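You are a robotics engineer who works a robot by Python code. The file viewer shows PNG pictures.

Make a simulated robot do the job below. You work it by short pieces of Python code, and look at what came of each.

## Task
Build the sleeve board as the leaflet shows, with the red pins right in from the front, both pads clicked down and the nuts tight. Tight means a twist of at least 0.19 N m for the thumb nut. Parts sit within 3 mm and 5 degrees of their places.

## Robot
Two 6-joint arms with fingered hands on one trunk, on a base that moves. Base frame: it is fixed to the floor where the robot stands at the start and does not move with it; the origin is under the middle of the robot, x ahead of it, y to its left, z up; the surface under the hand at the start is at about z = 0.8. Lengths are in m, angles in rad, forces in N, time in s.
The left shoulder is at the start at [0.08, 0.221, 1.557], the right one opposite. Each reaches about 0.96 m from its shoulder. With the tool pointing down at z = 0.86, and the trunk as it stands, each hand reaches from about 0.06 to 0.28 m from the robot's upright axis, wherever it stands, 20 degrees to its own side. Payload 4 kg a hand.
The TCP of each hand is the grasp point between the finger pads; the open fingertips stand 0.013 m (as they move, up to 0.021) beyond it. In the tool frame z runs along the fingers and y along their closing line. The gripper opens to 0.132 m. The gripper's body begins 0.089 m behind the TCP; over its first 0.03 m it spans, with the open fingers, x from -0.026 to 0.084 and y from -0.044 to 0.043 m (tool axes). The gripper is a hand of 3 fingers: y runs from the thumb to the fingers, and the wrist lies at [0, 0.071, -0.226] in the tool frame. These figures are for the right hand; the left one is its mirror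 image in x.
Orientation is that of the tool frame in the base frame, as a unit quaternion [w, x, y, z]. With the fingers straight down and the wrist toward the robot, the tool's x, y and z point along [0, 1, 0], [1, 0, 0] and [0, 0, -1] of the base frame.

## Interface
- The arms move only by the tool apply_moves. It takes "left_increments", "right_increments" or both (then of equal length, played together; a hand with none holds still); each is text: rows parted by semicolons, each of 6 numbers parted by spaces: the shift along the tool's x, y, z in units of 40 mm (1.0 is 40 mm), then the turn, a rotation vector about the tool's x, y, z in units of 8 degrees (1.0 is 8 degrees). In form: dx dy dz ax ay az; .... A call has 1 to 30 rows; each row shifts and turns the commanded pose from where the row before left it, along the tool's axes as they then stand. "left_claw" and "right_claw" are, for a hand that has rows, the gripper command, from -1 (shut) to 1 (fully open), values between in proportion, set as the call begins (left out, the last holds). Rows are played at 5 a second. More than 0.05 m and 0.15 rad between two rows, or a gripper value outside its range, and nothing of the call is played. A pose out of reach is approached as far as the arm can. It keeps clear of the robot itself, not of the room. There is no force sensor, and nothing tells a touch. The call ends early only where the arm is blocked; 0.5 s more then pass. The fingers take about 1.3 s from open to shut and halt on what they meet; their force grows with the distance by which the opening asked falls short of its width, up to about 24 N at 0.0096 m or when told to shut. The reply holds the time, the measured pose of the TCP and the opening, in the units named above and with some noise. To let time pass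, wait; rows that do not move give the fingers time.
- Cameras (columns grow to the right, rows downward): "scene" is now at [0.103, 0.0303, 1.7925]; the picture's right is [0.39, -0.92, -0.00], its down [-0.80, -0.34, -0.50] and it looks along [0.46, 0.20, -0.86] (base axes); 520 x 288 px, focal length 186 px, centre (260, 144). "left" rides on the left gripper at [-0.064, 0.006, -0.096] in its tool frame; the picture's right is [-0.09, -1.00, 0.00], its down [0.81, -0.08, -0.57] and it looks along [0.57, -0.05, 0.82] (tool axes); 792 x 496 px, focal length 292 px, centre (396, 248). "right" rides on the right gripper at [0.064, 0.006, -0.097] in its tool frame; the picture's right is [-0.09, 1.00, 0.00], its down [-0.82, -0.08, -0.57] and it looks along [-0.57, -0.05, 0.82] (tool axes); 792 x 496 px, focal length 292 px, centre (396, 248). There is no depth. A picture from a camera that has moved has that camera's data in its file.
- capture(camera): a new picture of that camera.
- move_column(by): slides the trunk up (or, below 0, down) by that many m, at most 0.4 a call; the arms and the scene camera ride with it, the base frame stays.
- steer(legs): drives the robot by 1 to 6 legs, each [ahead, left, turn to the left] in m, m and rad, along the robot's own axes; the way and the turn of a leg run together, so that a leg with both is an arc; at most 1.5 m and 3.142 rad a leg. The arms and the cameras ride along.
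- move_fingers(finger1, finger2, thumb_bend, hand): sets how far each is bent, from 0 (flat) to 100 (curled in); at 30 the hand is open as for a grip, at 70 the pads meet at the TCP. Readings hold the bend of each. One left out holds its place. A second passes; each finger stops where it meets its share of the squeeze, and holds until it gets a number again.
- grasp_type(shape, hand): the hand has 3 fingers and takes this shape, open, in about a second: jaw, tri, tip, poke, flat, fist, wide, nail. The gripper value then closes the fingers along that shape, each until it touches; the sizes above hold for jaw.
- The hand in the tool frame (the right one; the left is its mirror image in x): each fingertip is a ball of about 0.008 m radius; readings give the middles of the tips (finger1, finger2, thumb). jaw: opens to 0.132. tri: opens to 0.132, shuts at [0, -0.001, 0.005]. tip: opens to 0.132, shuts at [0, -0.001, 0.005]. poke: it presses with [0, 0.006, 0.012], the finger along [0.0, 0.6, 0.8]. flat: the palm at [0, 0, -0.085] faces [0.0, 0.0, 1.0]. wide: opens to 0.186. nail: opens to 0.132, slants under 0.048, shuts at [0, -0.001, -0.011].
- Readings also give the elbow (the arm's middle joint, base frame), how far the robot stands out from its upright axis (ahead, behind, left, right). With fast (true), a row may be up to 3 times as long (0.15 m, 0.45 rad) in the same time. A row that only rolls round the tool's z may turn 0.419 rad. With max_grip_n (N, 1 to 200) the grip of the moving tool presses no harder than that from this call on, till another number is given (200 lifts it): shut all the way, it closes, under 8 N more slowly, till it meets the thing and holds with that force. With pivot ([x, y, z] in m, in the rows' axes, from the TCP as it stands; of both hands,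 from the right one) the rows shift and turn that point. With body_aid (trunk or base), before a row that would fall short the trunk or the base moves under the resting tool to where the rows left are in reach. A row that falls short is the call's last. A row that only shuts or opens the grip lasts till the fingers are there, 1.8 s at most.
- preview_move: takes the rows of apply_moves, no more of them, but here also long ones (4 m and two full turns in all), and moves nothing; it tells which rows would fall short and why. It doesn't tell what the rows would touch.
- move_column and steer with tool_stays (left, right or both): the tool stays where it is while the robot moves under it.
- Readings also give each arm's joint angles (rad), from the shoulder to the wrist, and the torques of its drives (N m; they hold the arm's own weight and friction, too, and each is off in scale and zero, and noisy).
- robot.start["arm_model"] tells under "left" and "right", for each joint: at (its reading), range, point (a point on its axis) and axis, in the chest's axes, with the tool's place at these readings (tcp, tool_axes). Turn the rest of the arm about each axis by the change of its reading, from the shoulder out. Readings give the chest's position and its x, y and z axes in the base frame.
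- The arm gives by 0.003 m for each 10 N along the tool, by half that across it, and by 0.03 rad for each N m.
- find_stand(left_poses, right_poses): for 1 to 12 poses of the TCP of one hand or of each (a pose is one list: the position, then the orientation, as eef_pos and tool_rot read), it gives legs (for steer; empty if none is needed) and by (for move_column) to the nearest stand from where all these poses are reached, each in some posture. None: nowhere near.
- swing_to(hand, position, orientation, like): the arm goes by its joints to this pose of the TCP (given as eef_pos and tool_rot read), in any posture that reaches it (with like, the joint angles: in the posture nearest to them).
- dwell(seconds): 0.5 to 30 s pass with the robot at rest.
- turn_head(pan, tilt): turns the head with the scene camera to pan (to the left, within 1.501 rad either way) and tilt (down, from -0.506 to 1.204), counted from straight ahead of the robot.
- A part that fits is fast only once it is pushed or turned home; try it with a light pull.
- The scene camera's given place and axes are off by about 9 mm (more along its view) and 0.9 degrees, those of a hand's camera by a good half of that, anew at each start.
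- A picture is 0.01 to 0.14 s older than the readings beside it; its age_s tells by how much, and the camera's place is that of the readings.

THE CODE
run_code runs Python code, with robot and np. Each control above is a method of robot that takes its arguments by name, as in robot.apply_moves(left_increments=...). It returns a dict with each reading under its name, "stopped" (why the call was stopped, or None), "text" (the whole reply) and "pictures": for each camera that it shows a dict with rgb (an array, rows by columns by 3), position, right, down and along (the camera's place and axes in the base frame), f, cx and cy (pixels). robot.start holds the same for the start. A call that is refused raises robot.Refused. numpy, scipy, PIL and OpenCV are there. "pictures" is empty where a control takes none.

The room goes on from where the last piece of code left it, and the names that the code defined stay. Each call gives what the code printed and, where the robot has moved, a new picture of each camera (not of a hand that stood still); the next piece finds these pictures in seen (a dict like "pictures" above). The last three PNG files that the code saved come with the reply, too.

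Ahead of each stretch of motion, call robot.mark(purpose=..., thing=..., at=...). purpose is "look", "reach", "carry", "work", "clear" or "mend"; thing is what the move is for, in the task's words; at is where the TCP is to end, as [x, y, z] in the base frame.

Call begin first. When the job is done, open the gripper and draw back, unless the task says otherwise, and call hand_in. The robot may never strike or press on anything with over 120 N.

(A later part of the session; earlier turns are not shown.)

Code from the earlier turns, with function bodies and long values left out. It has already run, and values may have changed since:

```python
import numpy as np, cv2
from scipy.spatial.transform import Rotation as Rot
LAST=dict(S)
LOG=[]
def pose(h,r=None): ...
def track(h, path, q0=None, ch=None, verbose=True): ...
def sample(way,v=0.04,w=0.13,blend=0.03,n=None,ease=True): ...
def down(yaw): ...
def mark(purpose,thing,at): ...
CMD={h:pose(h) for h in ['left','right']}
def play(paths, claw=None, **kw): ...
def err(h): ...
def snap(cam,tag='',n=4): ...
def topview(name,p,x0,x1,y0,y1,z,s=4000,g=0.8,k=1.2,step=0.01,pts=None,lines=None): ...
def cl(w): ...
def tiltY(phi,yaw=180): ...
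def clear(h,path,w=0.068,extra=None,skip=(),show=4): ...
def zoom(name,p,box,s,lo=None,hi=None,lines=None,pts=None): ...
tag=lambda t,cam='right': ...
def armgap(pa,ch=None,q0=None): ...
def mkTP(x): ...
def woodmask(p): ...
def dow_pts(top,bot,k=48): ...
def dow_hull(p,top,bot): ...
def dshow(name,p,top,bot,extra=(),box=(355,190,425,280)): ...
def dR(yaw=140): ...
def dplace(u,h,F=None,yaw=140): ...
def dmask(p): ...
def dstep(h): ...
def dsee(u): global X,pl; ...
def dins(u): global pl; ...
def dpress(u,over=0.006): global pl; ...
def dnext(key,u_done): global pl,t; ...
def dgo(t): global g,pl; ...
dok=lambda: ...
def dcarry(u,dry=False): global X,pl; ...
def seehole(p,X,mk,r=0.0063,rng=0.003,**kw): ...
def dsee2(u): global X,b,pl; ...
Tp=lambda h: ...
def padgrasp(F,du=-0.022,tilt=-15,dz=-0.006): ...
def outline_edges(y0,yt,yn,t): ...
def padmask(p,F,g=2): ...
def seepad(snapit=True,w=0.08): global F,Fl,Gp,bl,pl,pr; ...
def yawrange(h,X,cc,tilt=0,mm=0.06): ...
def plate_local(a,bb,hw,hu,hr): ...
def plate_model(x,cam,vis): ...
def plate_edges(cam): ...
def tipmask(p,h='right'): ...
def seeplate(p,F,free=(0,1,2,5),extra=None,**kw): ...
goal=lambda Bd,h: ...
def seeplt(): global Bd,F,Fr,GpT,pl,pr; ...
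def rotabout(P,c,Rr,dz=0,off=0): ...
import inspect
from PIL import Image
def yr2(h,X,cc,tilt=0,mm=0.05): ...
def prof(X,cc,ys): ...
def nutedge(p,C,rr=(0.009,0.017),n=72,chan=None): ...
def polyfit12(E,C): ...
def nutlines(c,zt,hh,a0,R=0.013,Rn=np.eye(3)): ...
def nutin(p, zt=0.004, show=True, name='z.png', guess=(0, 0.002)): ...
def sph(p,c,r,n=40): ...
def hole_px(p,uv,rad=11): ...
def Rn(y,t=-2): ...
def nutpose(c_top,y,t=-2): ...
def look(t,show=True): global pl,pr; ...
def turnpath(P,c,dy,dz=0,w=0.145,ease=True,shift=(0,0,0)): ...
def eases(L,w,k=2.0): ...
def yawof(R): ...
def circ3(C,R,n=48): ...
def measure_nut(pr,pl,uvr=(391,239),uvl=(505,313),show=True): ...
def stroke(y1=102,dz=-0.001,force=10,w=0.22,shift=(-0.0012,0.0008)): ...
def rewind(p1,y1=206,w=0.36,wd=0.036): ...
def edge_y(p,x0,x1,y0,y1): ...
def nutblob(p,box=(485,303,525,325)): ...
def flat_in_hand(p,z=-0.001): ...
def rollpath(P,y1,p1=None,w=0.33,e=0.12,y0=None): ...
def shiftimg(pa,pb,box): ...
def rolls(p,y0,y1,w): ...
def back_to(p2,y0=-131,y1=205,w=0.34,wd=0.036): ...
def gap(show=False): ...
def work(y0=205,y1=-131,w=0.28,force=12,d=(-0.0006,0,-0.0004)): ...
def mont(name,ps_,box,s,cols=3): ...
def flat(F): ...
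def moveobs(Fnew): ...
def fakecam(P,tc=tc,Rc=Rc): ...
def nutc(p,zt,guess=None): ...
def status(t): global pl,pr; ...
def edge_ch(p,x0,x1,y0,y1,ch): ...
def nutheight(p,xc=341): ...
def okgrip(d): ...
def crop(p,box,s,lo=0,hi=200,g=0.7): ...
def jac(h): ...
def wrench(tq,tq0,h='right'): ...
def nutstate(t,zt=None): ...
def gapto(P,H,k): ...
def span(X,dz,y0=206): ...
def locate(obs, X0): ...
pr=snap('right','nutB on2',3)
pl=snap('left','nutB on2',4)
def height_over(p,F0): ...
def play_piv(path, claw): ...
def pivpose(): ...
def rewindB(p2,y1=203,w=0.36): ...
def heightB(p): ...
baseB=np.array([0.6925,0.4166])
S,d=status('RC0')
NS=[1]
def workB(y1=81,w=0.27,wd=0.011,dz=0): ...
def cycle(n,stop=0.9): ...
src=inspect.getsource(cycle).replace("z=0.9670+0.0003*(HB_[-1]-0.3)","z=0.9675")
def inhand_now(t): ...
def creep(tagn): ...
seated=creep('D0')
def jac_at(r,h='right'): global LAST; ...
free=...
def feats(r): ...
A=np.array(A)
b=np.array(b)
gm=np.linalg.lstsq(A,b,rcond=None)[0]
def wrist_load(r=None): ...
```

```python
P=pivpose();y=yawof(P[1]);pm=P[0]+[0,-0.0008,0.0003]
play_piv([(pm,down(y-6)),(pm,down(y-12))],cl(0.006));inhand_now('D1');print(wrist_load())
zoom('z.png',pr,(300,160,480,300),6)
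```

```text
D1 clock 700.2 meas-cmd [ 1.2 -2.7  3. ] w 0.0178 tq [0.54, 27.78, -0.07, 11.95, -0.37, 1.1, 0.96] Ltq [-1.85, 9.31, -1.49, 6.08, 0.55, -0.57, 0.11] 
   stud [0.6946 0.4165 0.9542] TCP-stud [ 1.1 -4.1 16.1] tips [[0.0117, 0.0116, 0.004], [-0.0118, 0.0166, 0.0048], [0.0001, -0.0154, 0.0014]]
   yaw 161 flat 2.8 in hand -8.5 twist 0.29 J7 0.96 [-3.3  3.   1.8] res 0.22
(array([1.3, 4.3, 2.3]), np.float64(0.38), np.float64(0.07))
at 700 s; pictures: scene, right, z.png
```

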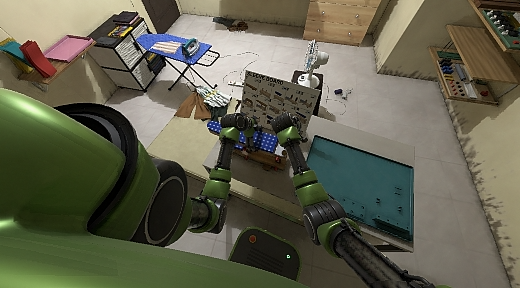

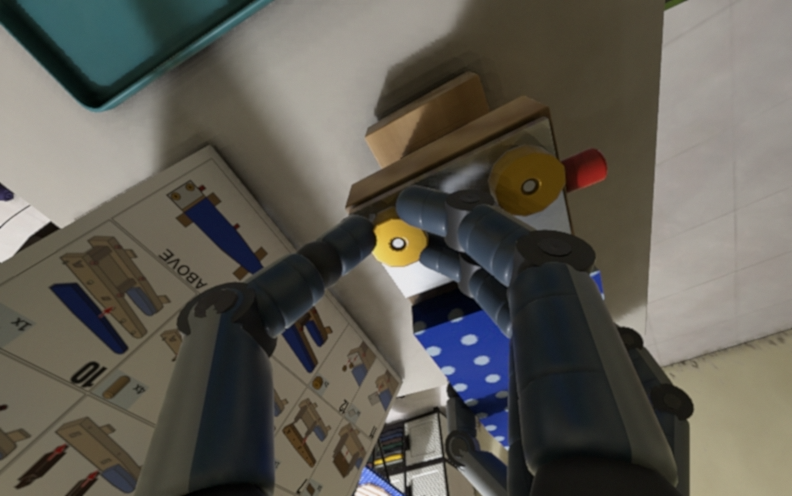

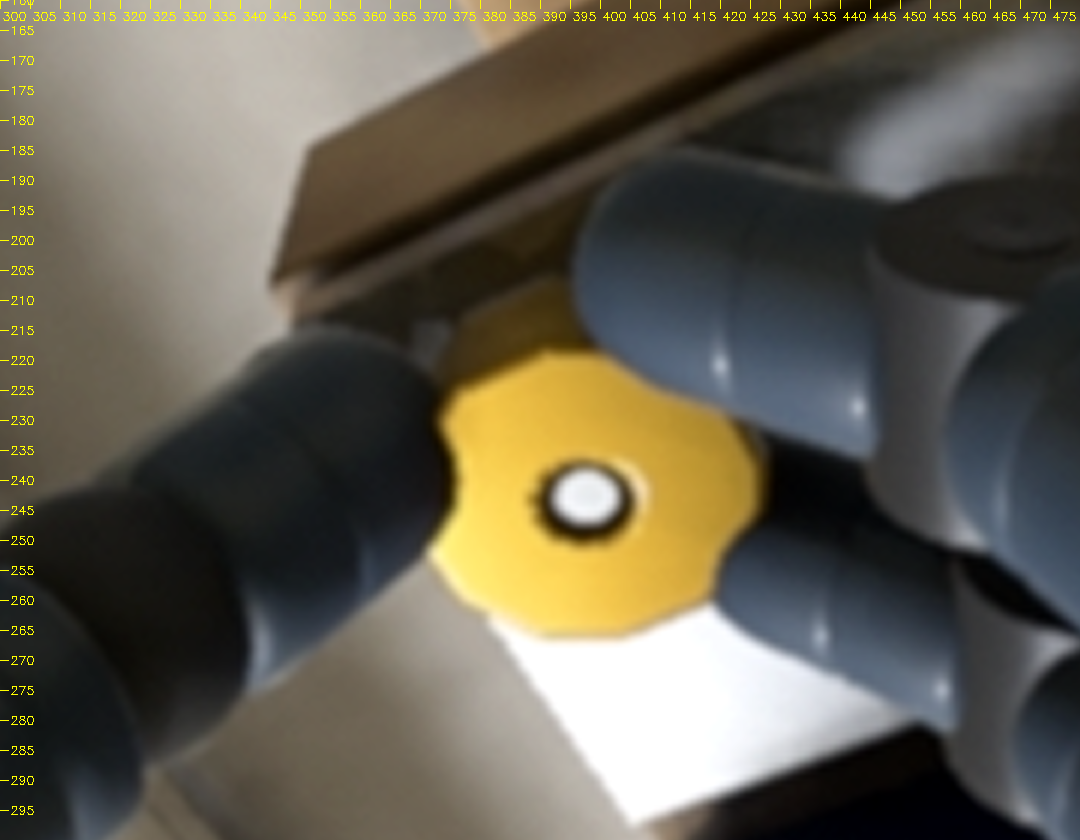

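```python
P=pivpose()
play_piv([P,(np.array([baseB[0]-0.0002,baseB[1],0.9676]),down(166))],cl(0.032));ih,_,_,tt=inhand_now('E0');print(wrist_load(),np.round(heightB(pl),2))
zoom('z.png',pr,(300,160,480,300),6);zoom('z2.png',pl,(330,385,470,435),10)
```

```text
E0 clock 702.0 meas-cmd [ 1.  -1.7  3.6] w 0.0341 tq [2.41, 24.27, -0.18, 10.2, -0.59, 0.52, 0.24] Ltq [-0.87, 9.97, -1.52, 5.91, 0.14, -0.46, 0.0] 
   stud [0.6928 0.4145 0.9544] TCP-stud [ 2.8 -0.2 16.6] tips [[0.0124, 0.0253, 0.0053], [-0.012, 0.0242, 0.0052], [-0.0002, -0.0252, 0.0029]]
   yaw 166 flat 2.8 in hand -13.2 twist 0.01 J7 0.24 [0.6 3.2 2.3] res 0.34
(array([ 0.8,  0. , -2.6]), np.float64(-0.07), np.float64(0.07)) [406.11 408.49   0.34]
at 702 s; pictures: scene, right, z.png, z2.png
```

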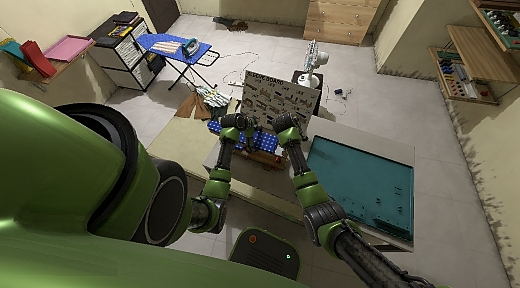

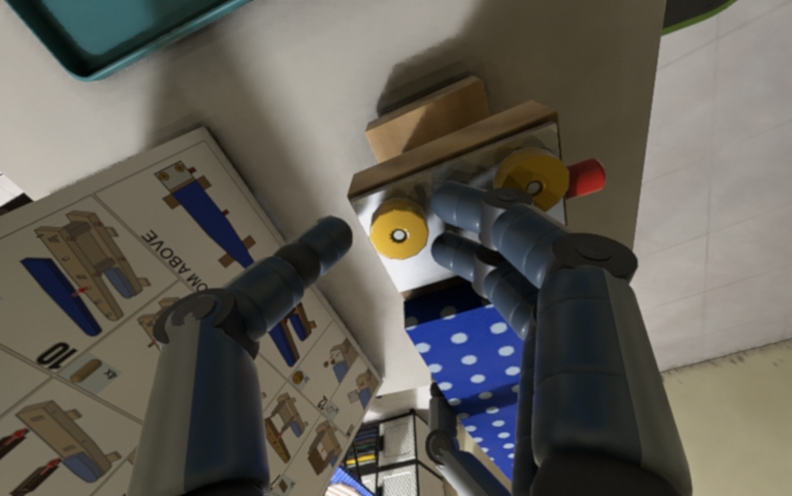

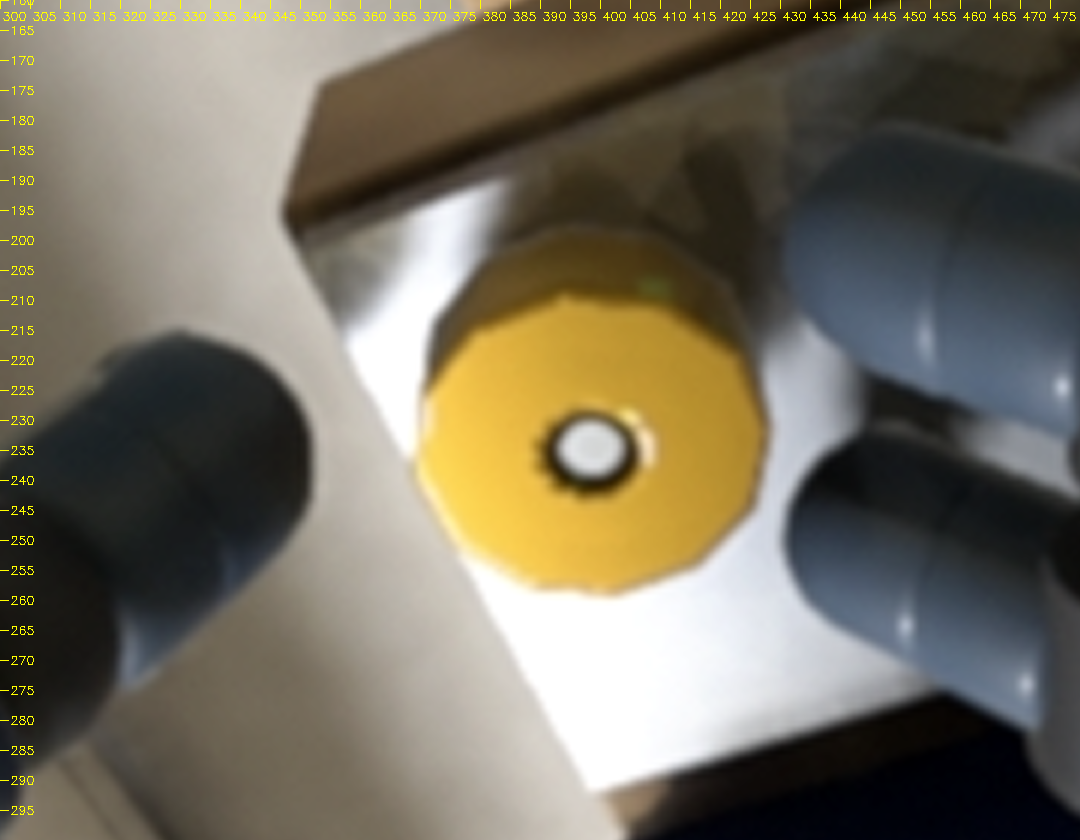

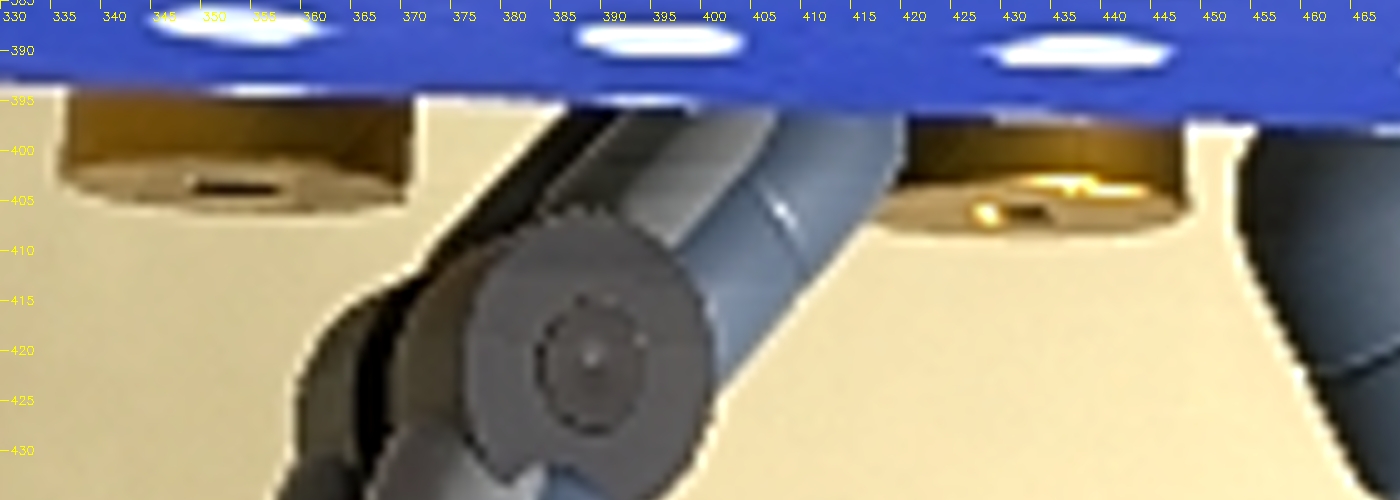

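```python
P=pivpose();pm=P[0]+[-0.0006,0.0,0.0]
play_piv([(pm,down(158))],cl(0.032))
play_piv([(pm,down(158)),(pm,down(158))],cl(0.005));inhand_now('E1');print(wrist_load())
play_piv([(pm,down(151)),(pm,down(144))],cl(0.005));inhand_now('E2');print(wrist_load())
zoom('z.png',pr,(300,160,480,300),6)
```

```text
E1 clock 704.6 meas-cmd [ 1.2 -1.3  3.8] w 0.0185 tq [2.81, 27.31, -0.2, 11.21, -1.26, 0.56, 0.08] Ltq [-0.79, 10.04, -1.5, 6.14, -0.01, -0.31, -0.03] 
   stud [0.6931 0.4149 0.9548] TCP-stud [ 2.2 -0.5 16.1] tips [[0.0118, 0.0142, 0.0037], [-0.0122, 0.0164, 0.0048], [0.0001, -0.015, 0.0019]]
   yaw 158 flat 7.7 in hand -0.1 twist -0.17 J7 0.08 [0.4 3.1 1.8] res 0.15
(array([ 1.4, -1.3,  1.4]), np.float64(-0.16), np.float64(0.07))
E2 clock 705.6 meas-cmd [ 2.1 -1.4  3.4] w 0.0183 tq [2.66, 29.31, -0.04, 11.62, -1.68, 0.5, 0.44] Ltq [-0.9, 9.43, -1.5, 6.28, -0.07, -0.33, -0.04] 
   stud [0.6934 0.4169 0.9537] TCP-stud [ 2.2 -3.3 17.4] tips [[0.0118, 0.0142, 0.0037], [-0.0122, 0.0164, 0.0048], [0.0001, -0.015, 0.0019]]
   yaw 144 flat 4.9 in hand 10.5 twist 0.39 J7 0.44 [-1.2  3.4  3.1] res 0.22
(array([ 2. , -0.6,  5.7]), np.float64(0.14), np.float64(0.07))
at 706 s; pictures: scene, right, z.png
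```

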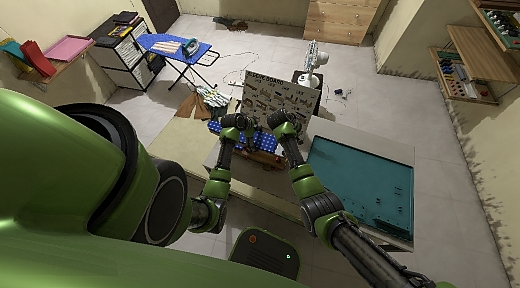

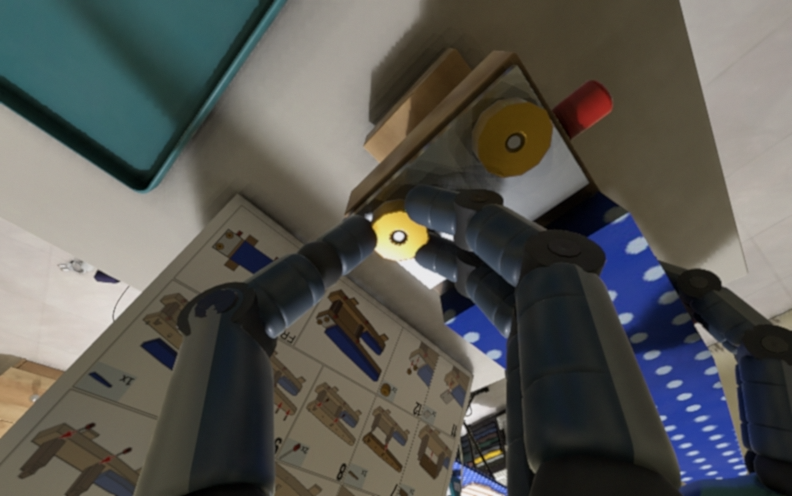

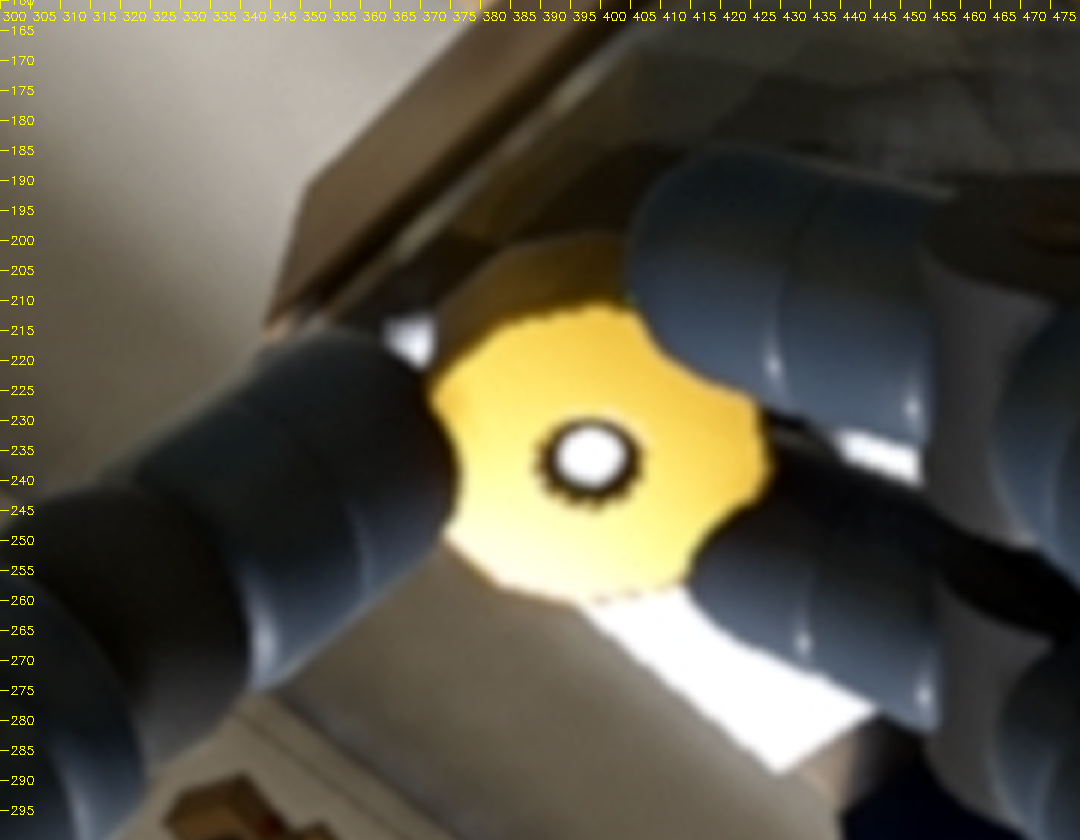

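```python
play_piv([(pm,down(138)),(pm,down(132))],cl(0.005));inhand_now('E3');print(wrist_load())
zoom('z.png',pr,(300,160,480,300),6)
```

```text
E3 clock 706.7 meas-cmd [ 0.8 -1.6  2.2] w 0.0184 tq [2.3, 30.2, -0.19, 11.06, -1.33, 0.39, 0.58] Ltq [-0.51, 9.69, -1.64, 5.77, 0.18, -0.5, -0.01] 
   stud [0.6924 0.4171 0.9522] TCP-stud [ 1.6 -3.9 18. ] tips [[0.0118, 0.0142, 0.0037], [-0.0122, 0.0164, 0.0048], [0.0001, -0.015, 0.0019]]
   yaw 132 flat 7.0 in hand -5.3 twist 0.37 J7 0.58 [-1.5  5.6  3.6] res 0.24
(array([1.9, 0.5, 3.6]), np.float64(0.2), np.float64(0.07))
at 707 s; pictures: scene, right, z.png
```

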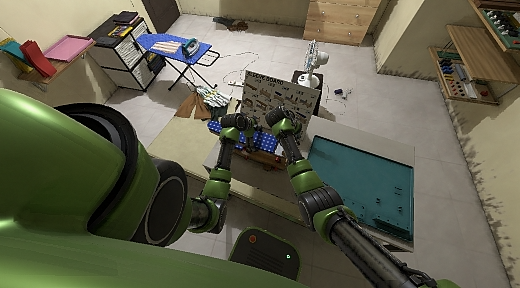

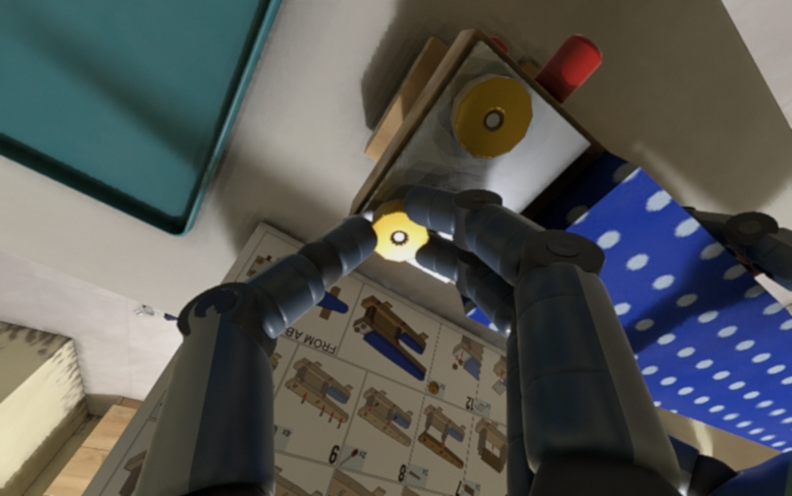

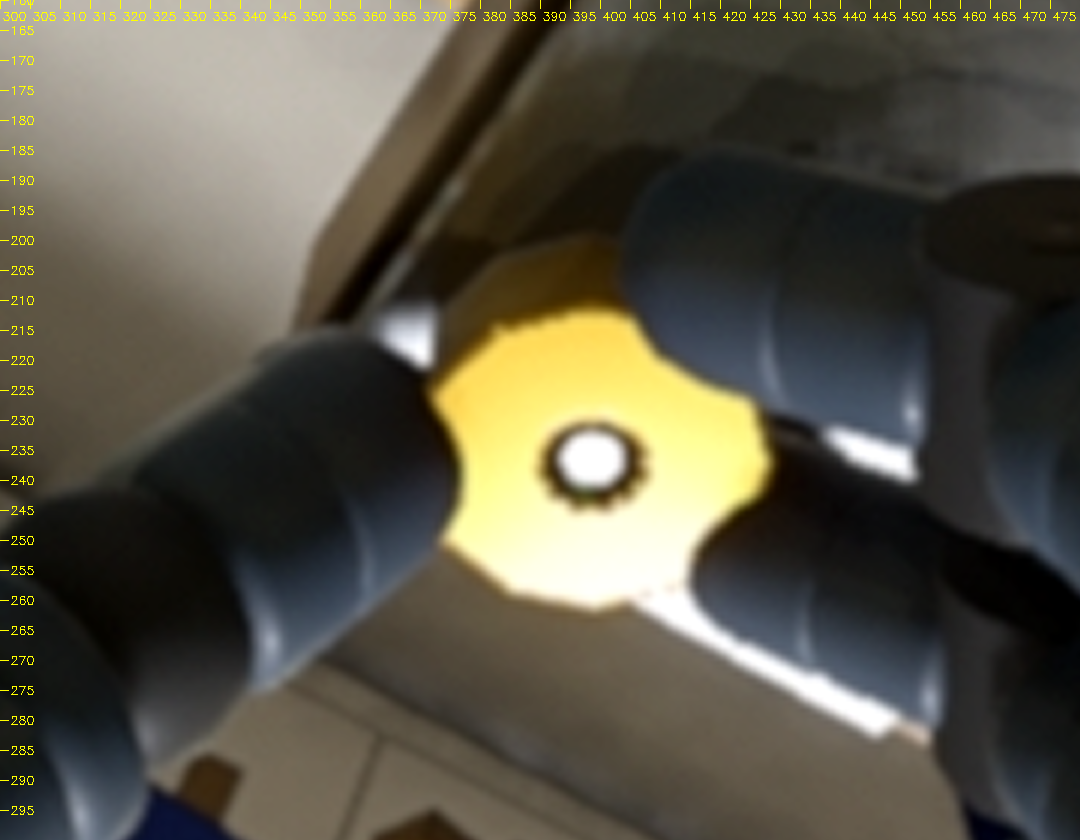

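```python
seq=[tag('E2'),tag('E3')];y=132
while y>95:
    pm=pm+[0,0.0002,0];play_piv([(pm,down(y-7)),(pm,down(y-14))],cl(0.005));y-=14
    ih,tw,j7,tt=inhand_now('E%d'%y);wl=wrist_load();print(wl);seq.append(pr)
    if wl[1]>0.42 or abs(tt[0])>3.5: break
mont('z.png',seq,(345,185,455,285),5,cols=3)
```

```text
E118 clock 707.7 meas-cmd [ 1.7 -0.4  4. ] w 0.0184 tq [2.71, 31.93, -0.06, 11.21, -1.19, 0.42, 0.74] Ltq [-1.04, 9.61, -1.56, 5.64, 0.24, -0.54, -0.01] 
   stud [0.6936 0.4171 0.9545] TCP-stud [ 0.5 -3.4 17.2] tips [[0.0119, 0.0128, 0.0035], [-0.0122, 0.0164, 0.0048], [0.0001, -0.015, 0.0019]]
   yaw 119 flat 5.4 in hand 6.9 twist 0.53 J7 0.74 [-3.3  4.   2.9] res 0.35
(array([2.9, 0.9, 0.9]), np.float64(0.27), np.float64(0.07))
E104 clock 708.8 meas-cmd [ 0.7 -1.5  2.8] w 0.0184 tq [2.05, 33.26, -0.1, 11.54, -0.9, 0.49, 0.93] Ltq [-1.12, 9.14, -1.59, 5.86, 0.29, -0.78, 0.01] 
   stud [0.6939 0.4167 0.9535] TCP-stud [-0.9 -3.5 16.9] tips [[0.0117, 0.0122, 0.0038], [-0.0121, 0.0175, 0.005], [0.0001, -0.015, 0.0019]]
   yaw 105 flat 1.0 in hand -13.7 twist 0.63 J7 0.93 [-2.8  3.7  2.6] res 0.20
(array([3.3, 2.7, 1.3]), np.float64(0.4), np.float64(0.07))
E90 clock 709.7 meas-cmd [-0.  -1.7  4. ] w 0.018 tq [4.41, 34.45, -0.17, 11.05, -2.03, 0.45, 1.0] Ltq [-0.91, 8.5, -1.58, 5.53, -0.21, -1.0, -0.21] 
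   stud [0.6962 0.4158 0.9553] TCP-stud [-4.4 -2.4 16.4] tips [[0.0121, 0.0081, 0.0018], [-0.0118, 0.0184, 0.005], [-0.0001, -0.0143, 0.0011]]
   yaw 90 flat 1.7 in hand 1.3 twist 0.35 J7 1.00 [-5.4  2.9  2.1] res 0.32
(array([ 6.4, -0.9,  3.4]), np.float64(0.2), np.float64(0.07))
at 710 s; pictures: scene, right, z.png
```

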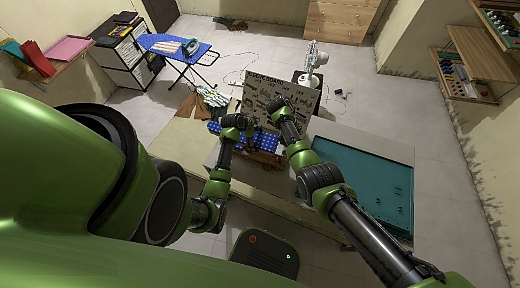

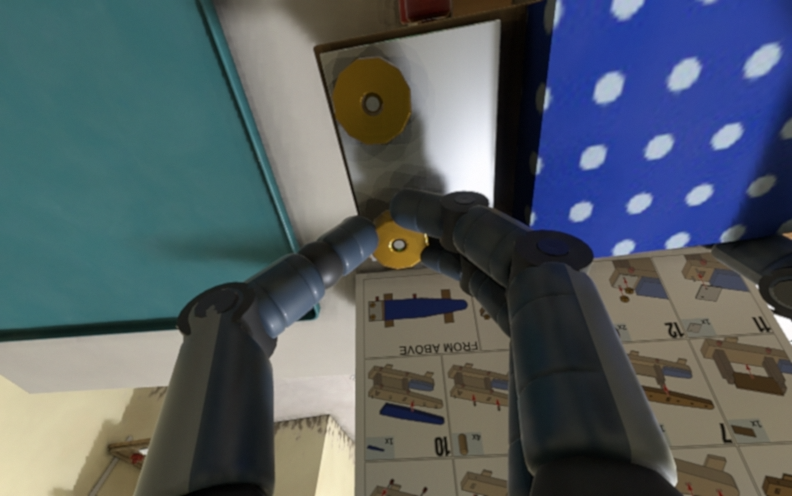

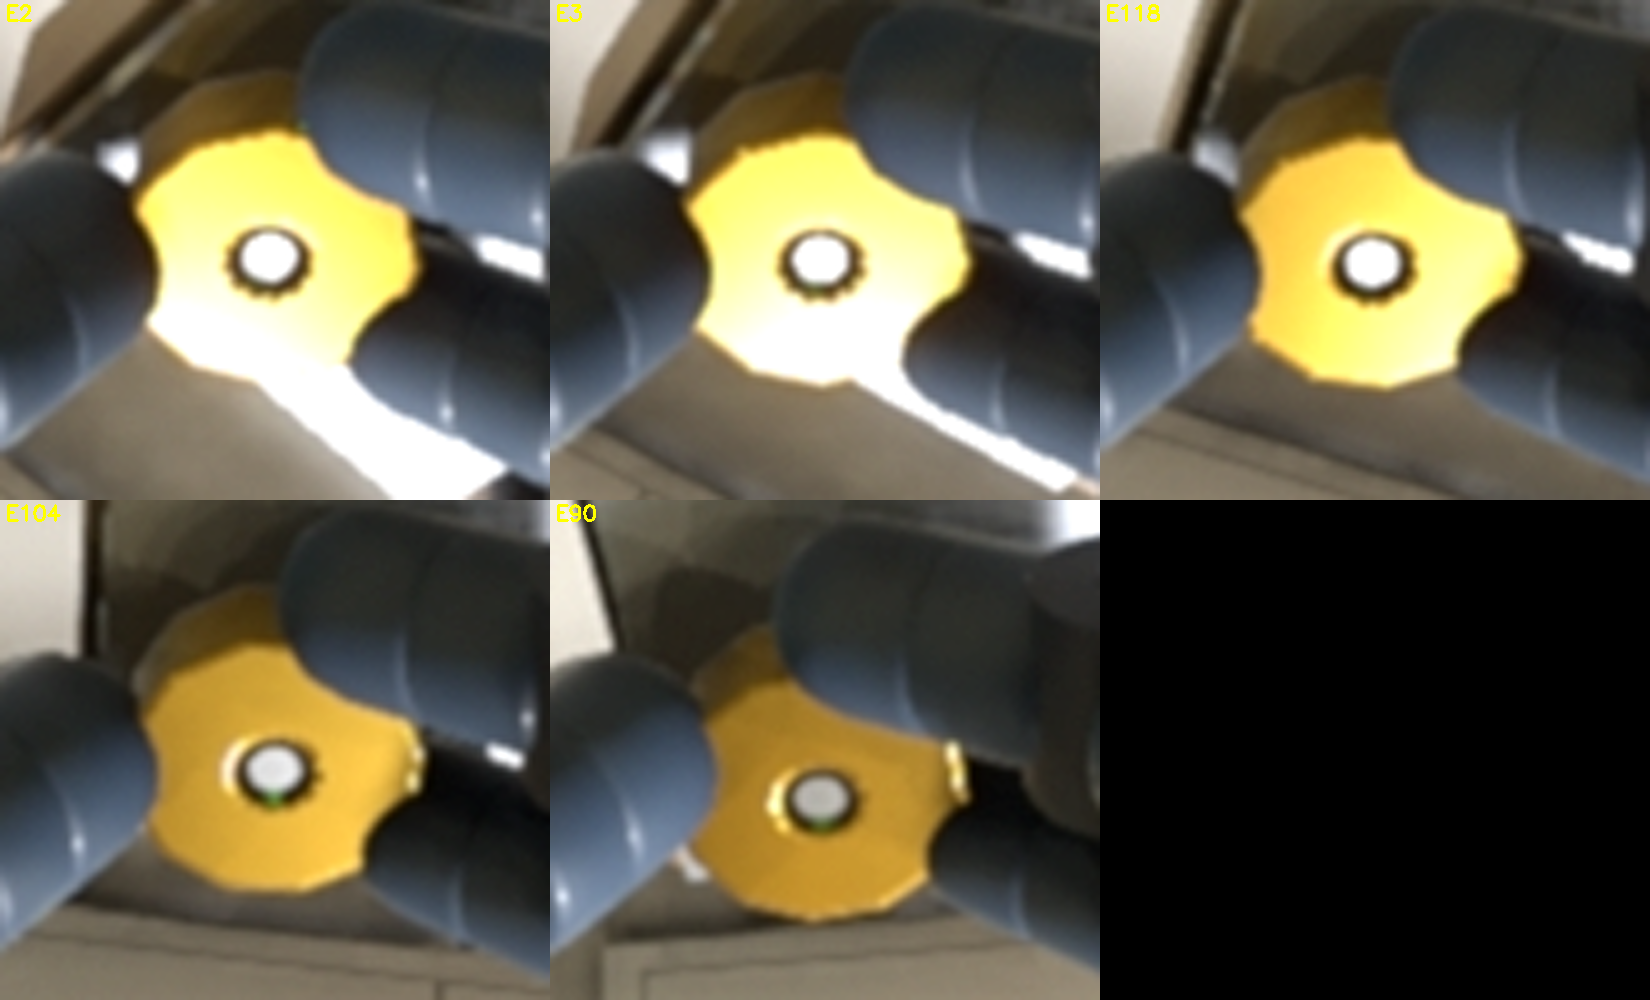

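```python
P=pivpose();pm=np.array([baseB[0]-0.0003,baseB[1]+0.0012,0.9676])
play_piv([P,(pm,down(97)),(pm,down(110)),(pm,down(116))],cl(0.033));inhand_now('F0');print(wrist_load())
pF0=pr
a=topview(None,pr,0.62,0.72,0.39,0.44,0.9685,s=9000);Image.fromarray(a).save('z2.png')
zoom('z.png',pr,(300,160,480,300),6)
```

```text
F0 clock 712.0 meas-cmd [ 1.8 -0.8  5.1] w 0.0323 tq [2.19, 28.11, 0.02, 9.89, -0.71, 0.27, 0.25] Ltq [-0.68, 9.73, -1.52, 6.18, -0.14, -0.48, -0.07] 
   stud [0.6928 0.4152 0.955 ] TCP-stud [ 2.1 -0.6 17.7] tips [[0.0114, 0.0247, 0.0051], [-0.0121, 0.0243, 0.0051], [0.0, -0.0249, 0.0037]]
   yaw 116 flat 7.7 in hand 11.4 twist 0.24 J7 0.25 [2.  1.7 3.4] res 0.43
(array([ 0.9,  0.3, -2.5]), np.float64(-0.13), np.float64(0.07))
at 712 s; pictures: scene, right, z2.png, z.png
```

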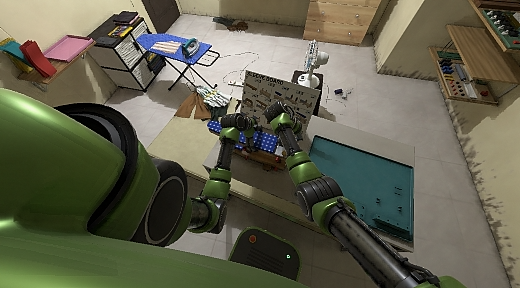

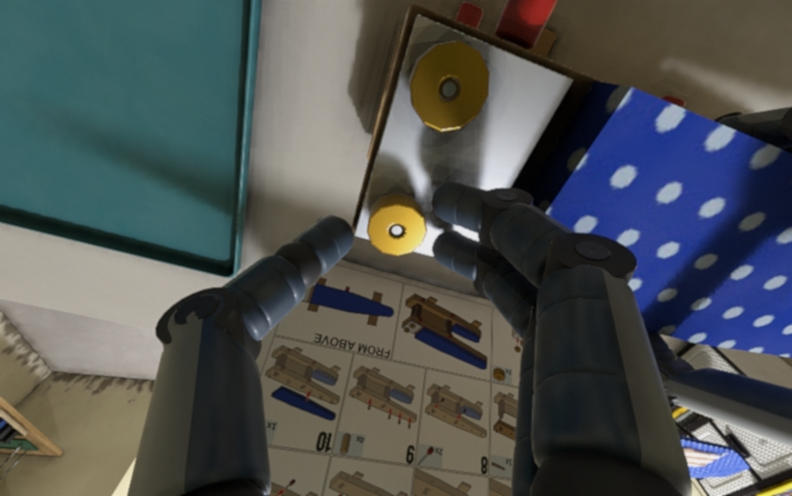

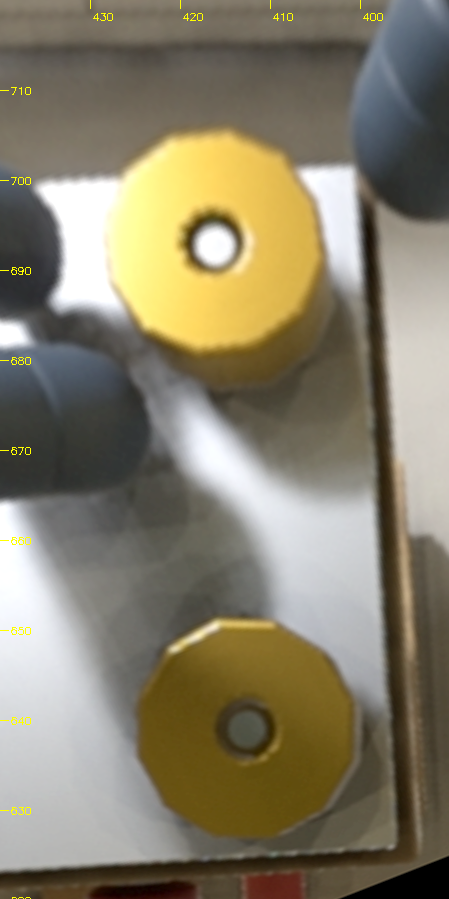

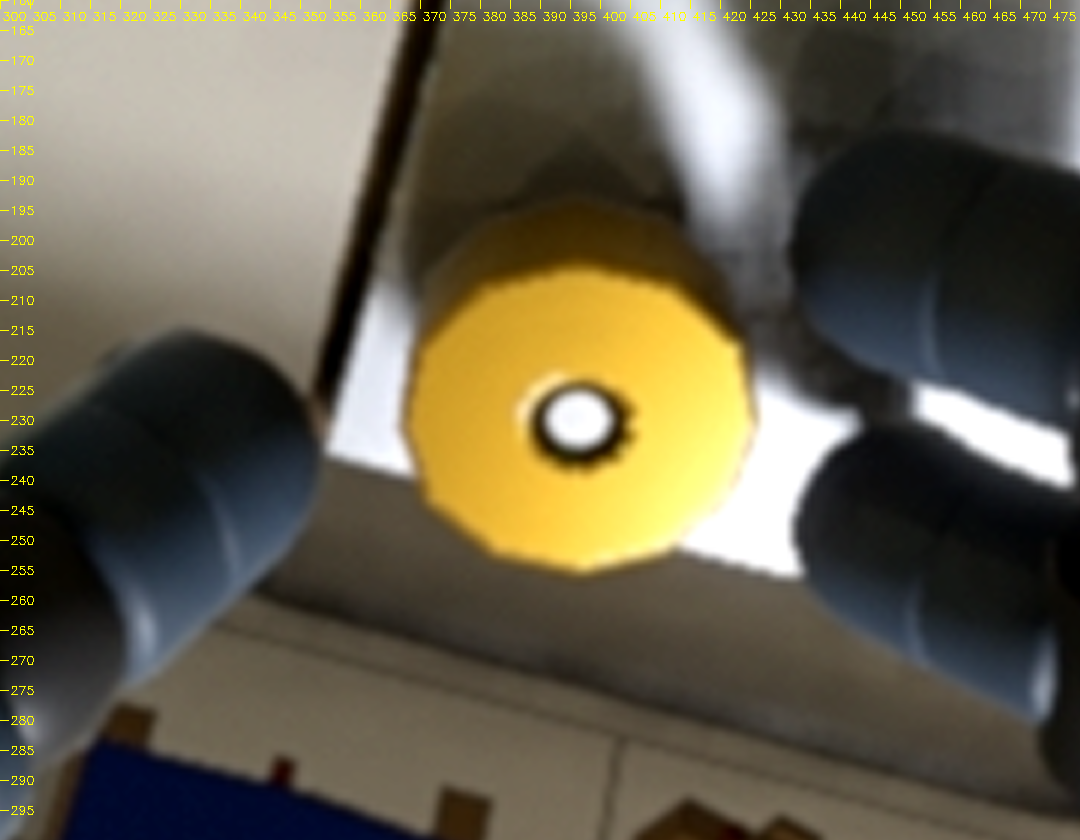

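```python
pm=pm+[-0.0005,-0.0003,-0.0007]
play_piv([(pm,down(123)),(pm,down(129))],cl(0.033))
play_piv([(pm,down(129)),(pm,down(129))],cl(0.004));inhand_now('F1');print(wrist_load());seq=[pr]
play_piv([(pm,down(123)),(pm,down(117))],cl(0.004));inhand_now('F2');wl=wrist_load();print(wl);seq.append(pr)
if wl[1]<0.45:
    play_piv([(pm,down(113)),(pm,down(109))],cl(0.004));inhand_now('F3');print(wrist_load());seq.append(pr)
ims=[topview(None,p,S[0]-0.025,S[0]+0.025,S[1]-0.025,S[1]+0.025,0.9685,s=8000,g=1.0,k=1.0) for p in [pF0]+seq]
Image.fromarray(np.hstack(ims)).save('z2.png')
mont('z.png',seq,(345,185,455,285),5,cols=3)
```

```text
F1 clock 714.6 meas-cmd [ 1.6 -2.6  3.2] w 0.0158 tq [1.95, 28.09, -0.13, 10.64, -1.03, 0.38, 0.23] Ltq [-0.66, 10.0, -1.54, 6.07, -0.01, -0.26, -0.06] 
   stud [0.693  0.4148 0.9535] TCP-stud [ 2.  -1.9 17.1] tips [[0.0115, 0.0152, 0.0059], [-0.0121, 0.015, 0.0049], [0.0002, -0.0149, 0.0028]]
   yaw 129 flat 14.7 in hand 6.1 twist -0.43 J7 0.23 [-2.1  4.5  2.8] res 0.31
(array([1. , 0.3, 1.1]), np.float64(-0.16), np.float64(0.07))
F2 clock 715.6 meas-cmd [ 0.9 -2.1  3.7] w 0.0154 tq [1.57, 29.28, 0.12, 10.23, -0.45, 0.36, 0.44] Ltq [-0.75, 10.1, -1.56, 6.18, 0.16, -0.29, 0.0] 
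   stud [0.6928 0.4151 0.9545] TCP-stud [ 1.  -1.8 16.2] tips [[0.0115, 0.0141, 0.0045], [-0.0121, 0.015, 0.0049], [0.0002, -0.0149, 0.0028]]
   yaw 117 flat 27.0 in hand -0.3 twist 0.27 J7 0.44 [-0.9  3.   1.9] res 0.30
(array([ 0.9,  1.9, -2.5]), np.float64(0.04), np.float64(0.07))
F3 clock 716.6 meas-cmd [ 2.3 -1.5  4.3] w 0.0151 tq [2.56, 31.63, -0.01, 10.49, -1.12, 0.43, 0.84] Ltq [-0.96, 9.97, -1.6, 5.99, 0.03, -0.4, -0.01] 
   stud [0.6942 0.4161 0.9546] TCP-stud [ 0.1 -2.6 16.6] tips [[0.0123, 0.0134, 0.004], [-0.0121, 0.0157, 0.0061], [0.0002, -0.0149, 0.0028]]
   yaw 110 flat 3.3 in hand 13.7 twist 0.55 J7 0.84 [-1.6  3.3  2.2] res 0.17
(array([3.3, 1.6, 1.2]), np.float64(0.33), np.float64(0.07))
at 717 s; pictures: scene, right, z2.png, z.png
```

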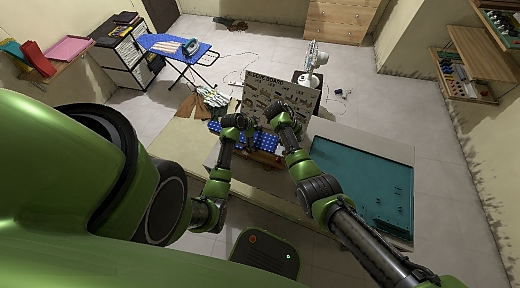

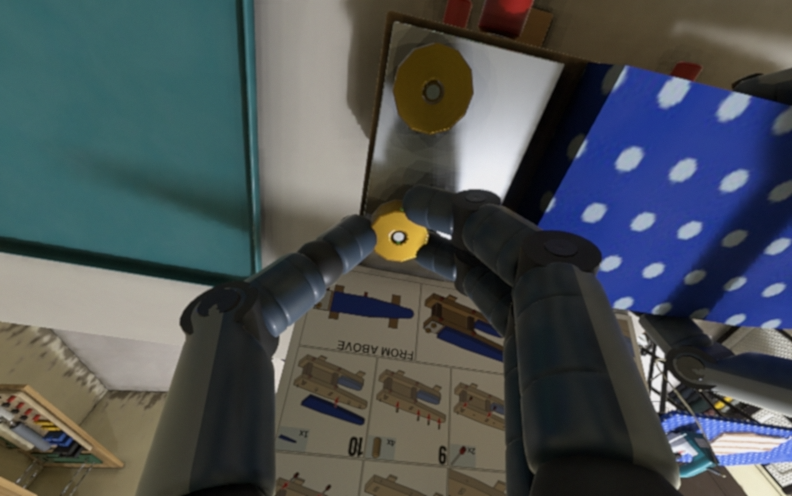

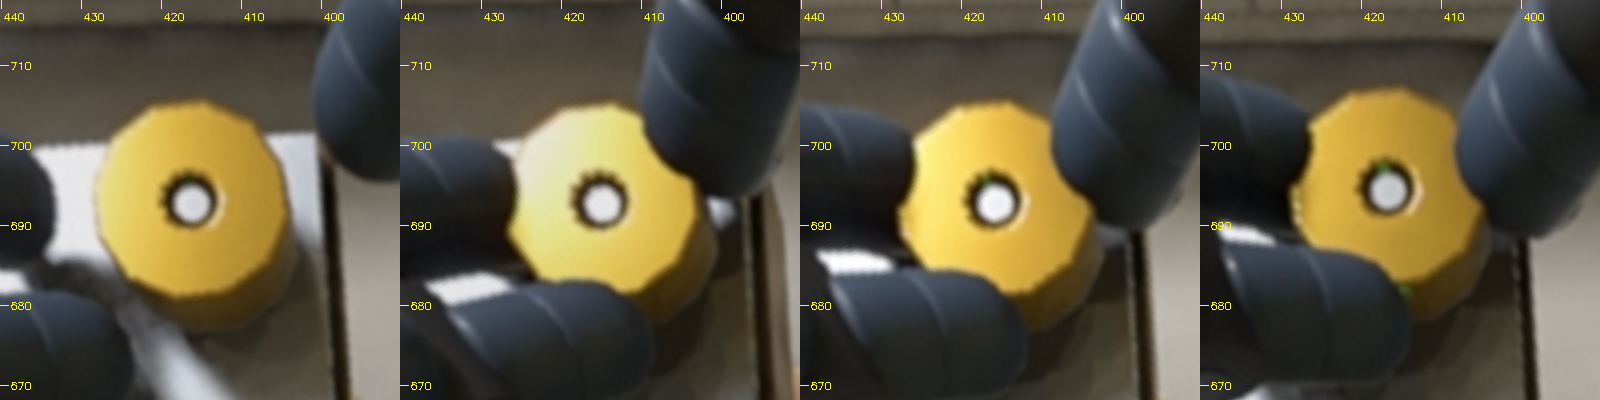

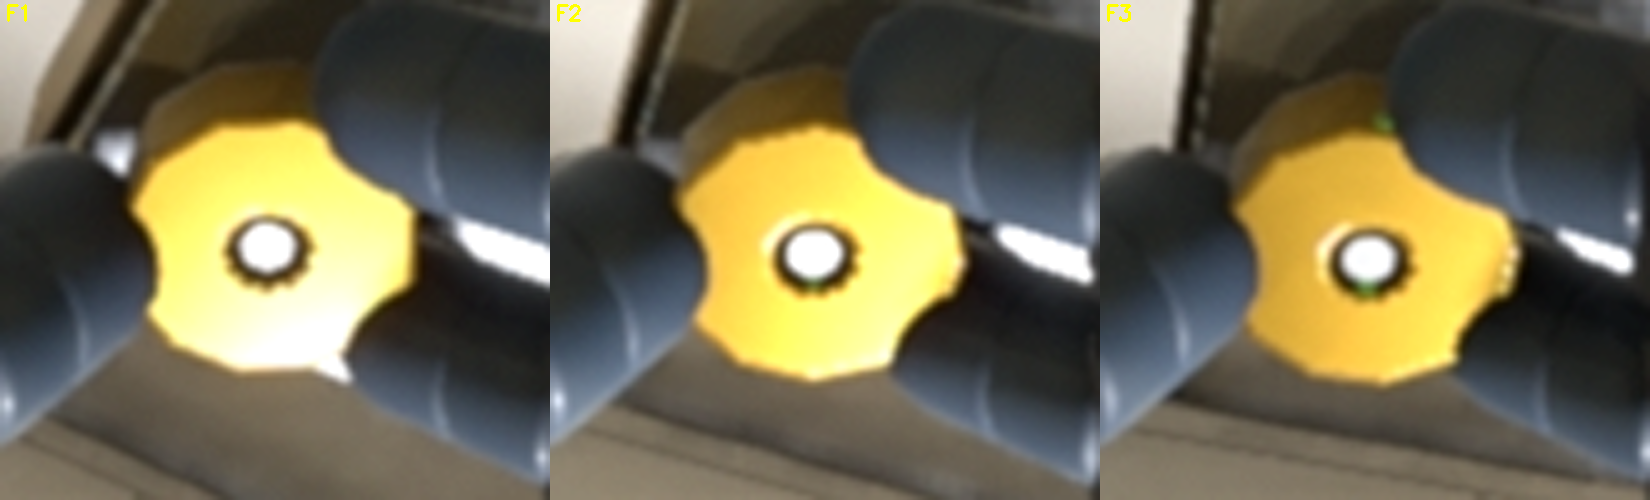

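```python
PR=CMD['right'];PL=CMD['left']
wayR=[(PR[0]+[0,0,0.035],down(112)),(np.array([0.62,0.36,1.04]),down(114)),(np.array([0.53,0.30,1.04]),down(116))]
wayL=[(PL[0]+[0,0,0.075],PL[1]),(np.array([0.58,0.575,1.05]),tiltY(-15,177)),(np.array([0.515,0.585,1.045]),tiltY(-13,176))]
pL=sample([PL]+wayL,0.03,0.1,0.025);pR=sample([PR]+wayR,0.03,0.1,0.025,n=len(pL))
oL=track('left',pL);oR=track('right',pR);armgap({'left':pL,'right':pR});clear('left',pL,w=0.116);clear('right',pR,w=0.04,skip=('studs','top','ten0'))
print([x[0].round(3).tolist() for x in pR[:4]])
```

```text
left n 9 unreach 0 min margin -0.01 max jump 0.10 end [ 0.42 -0.22  0.    2.3   0.48 -1.51  2.83]
right n 9 unreach 0 min margin -0.12 max jump 0.20 end [-0.75  0.13  0.    1.93 -0.81 -2.12 -1.69]
arm gap mm [ 56  57  63  80  99 118 135 148 154]
clear [('bpad', 8, 0.5, 10), ('top', 9, 0.0, 10), ('h3', 14, 0.0, 6), ('post1', 40, 0.0, 5)]
clear [('bpad', 14, 0.0, 5), ('panel', 41, 0.0, 0), ('post0', 42, 0.0, 0), ('h2', 49, 0.0, 0)]
[[0.692, 0.415, 0.98], [0.685, 0.41, 1.003], [0.663, 0.393, 1.018], [0.639, 0.375, 1.03]]
at 717 s; pictures: none, as the robot has not moved
```

```python
wayR=[(PR[0]+[0,0,0.035],down(115)),(np.array([0.62,0.36,1.035]),down(135)),(np.array([0.53,0.30,1.035]),down(160))]
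best=None
for yw in (170,173,176,183,186):
    wayL=[(PL[0]+[0,0,0.075],tiltY(-22,179.2+(yw-179)*0.4)),(np.array([0.58,0.58,1.05]),tiltY(-17,yw)),(np.array([0.515,0.585,1.045]),tiltY(-13,yw))]
    pL=sample([PL]+wayL,0.03,0.1,0.025);o=track('left',pL,verbose=False);m=min(x[1] for x in o);print(yw,round(m,2))
    if m>0.04 and (best is None or abs(yw-176)<abs(best[0]-176)): best=(yw,pL)
pL=best[1];pR=sample([PR]+wayR,0.03,0.14,0.025,n=len(pL))
oR=track('right',pR);track('left',pL);armgap({'left':pL,'right':pR});clear('left',pL,w=0.116);clear('right',pR,w=0.04,skip=('studs','top','ten0'))
print(max(Rot.from_matrix(a[1].T@b[1]).magnitude() for a,b in zip([PR]+pR,pR)))
```

```text
170 0.06
173 0.04
176 0.03
183 -0.04
186 -0.08
right n 9 unreach 0 min margin 0.17 max jump 0.23 end [-0.74 -0.01  0.    2.08 -0.61 -1.67 -2.24]
left n 9 unreach 0 min margin 0.04 max jump 0.10 end [ 0.43 -0.21  0.    2.29  0.51 -1.53  2.79]
arm gap mm [ 58  63  78  99 120 141 158 172 178]
clear [('bpad', 7, 1.0, 10), ('top', 9, 0.0, 10), ('h3', 13, 0.0, 6), ('post1', 39, 0.0, 5)]
clear [('bpad', 14, 0.0, 5), ('panel', 41, 0.0, 0), ('post0', 42, 0.0, 0), ('h2', 49, 0.0, 0)]
0.12765948460543805
at 717 s; pictures: none, as the robot has not moved
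```

```python
mark('clear','sleeve board',pR[-1][0])
play({'left':[PL]+pL,'right':[PR]+pR},{'left':cl(0.118),'right':cl(0.044)});err('left');err('right')
ps=snap('scene','end',4); pr=snap('right','end',4); pl=snap('left','end',4)
Image.fromarray(np.uint8(np.clip(ps['rgb'][70:230,130:400],0,255))).resize((1620,960),Image.LANCZOS).save('s.png')
Image.fromarray(np.uint8(np.clip(pr['rgb']*1.2,0,255))).resize((1584,992),Image.LANCZOS).save('r.png')
Image.fromarray(np.uint8(np.clip(pl['rgb']*1.2,0,255))).resize((1584,992),Image.LANCZOS).save('l.png')
```

```text
left at [0.5129 0.5845 1.0444] meas-cmd mm [-2.1 -0.5 -0.6] deg [ 0.29 -0.07 -0.1 ] w 0.1175 q [0.429, -0.225, 0.0, 2.306, 0.506, -1.538, 2.789]
right at [0.5317 0.2985 1.0395] meas-cmd mm [ 1.7 -1.5  4.5] deg [0.2  0.1  0.28] w 0.046 q [-0.735, -0.012, 0.0, 2.1, -0.609, -1.688, -2.251]
at 721 s; pictures: scene, right, left, s.png, r.png, l.png
```

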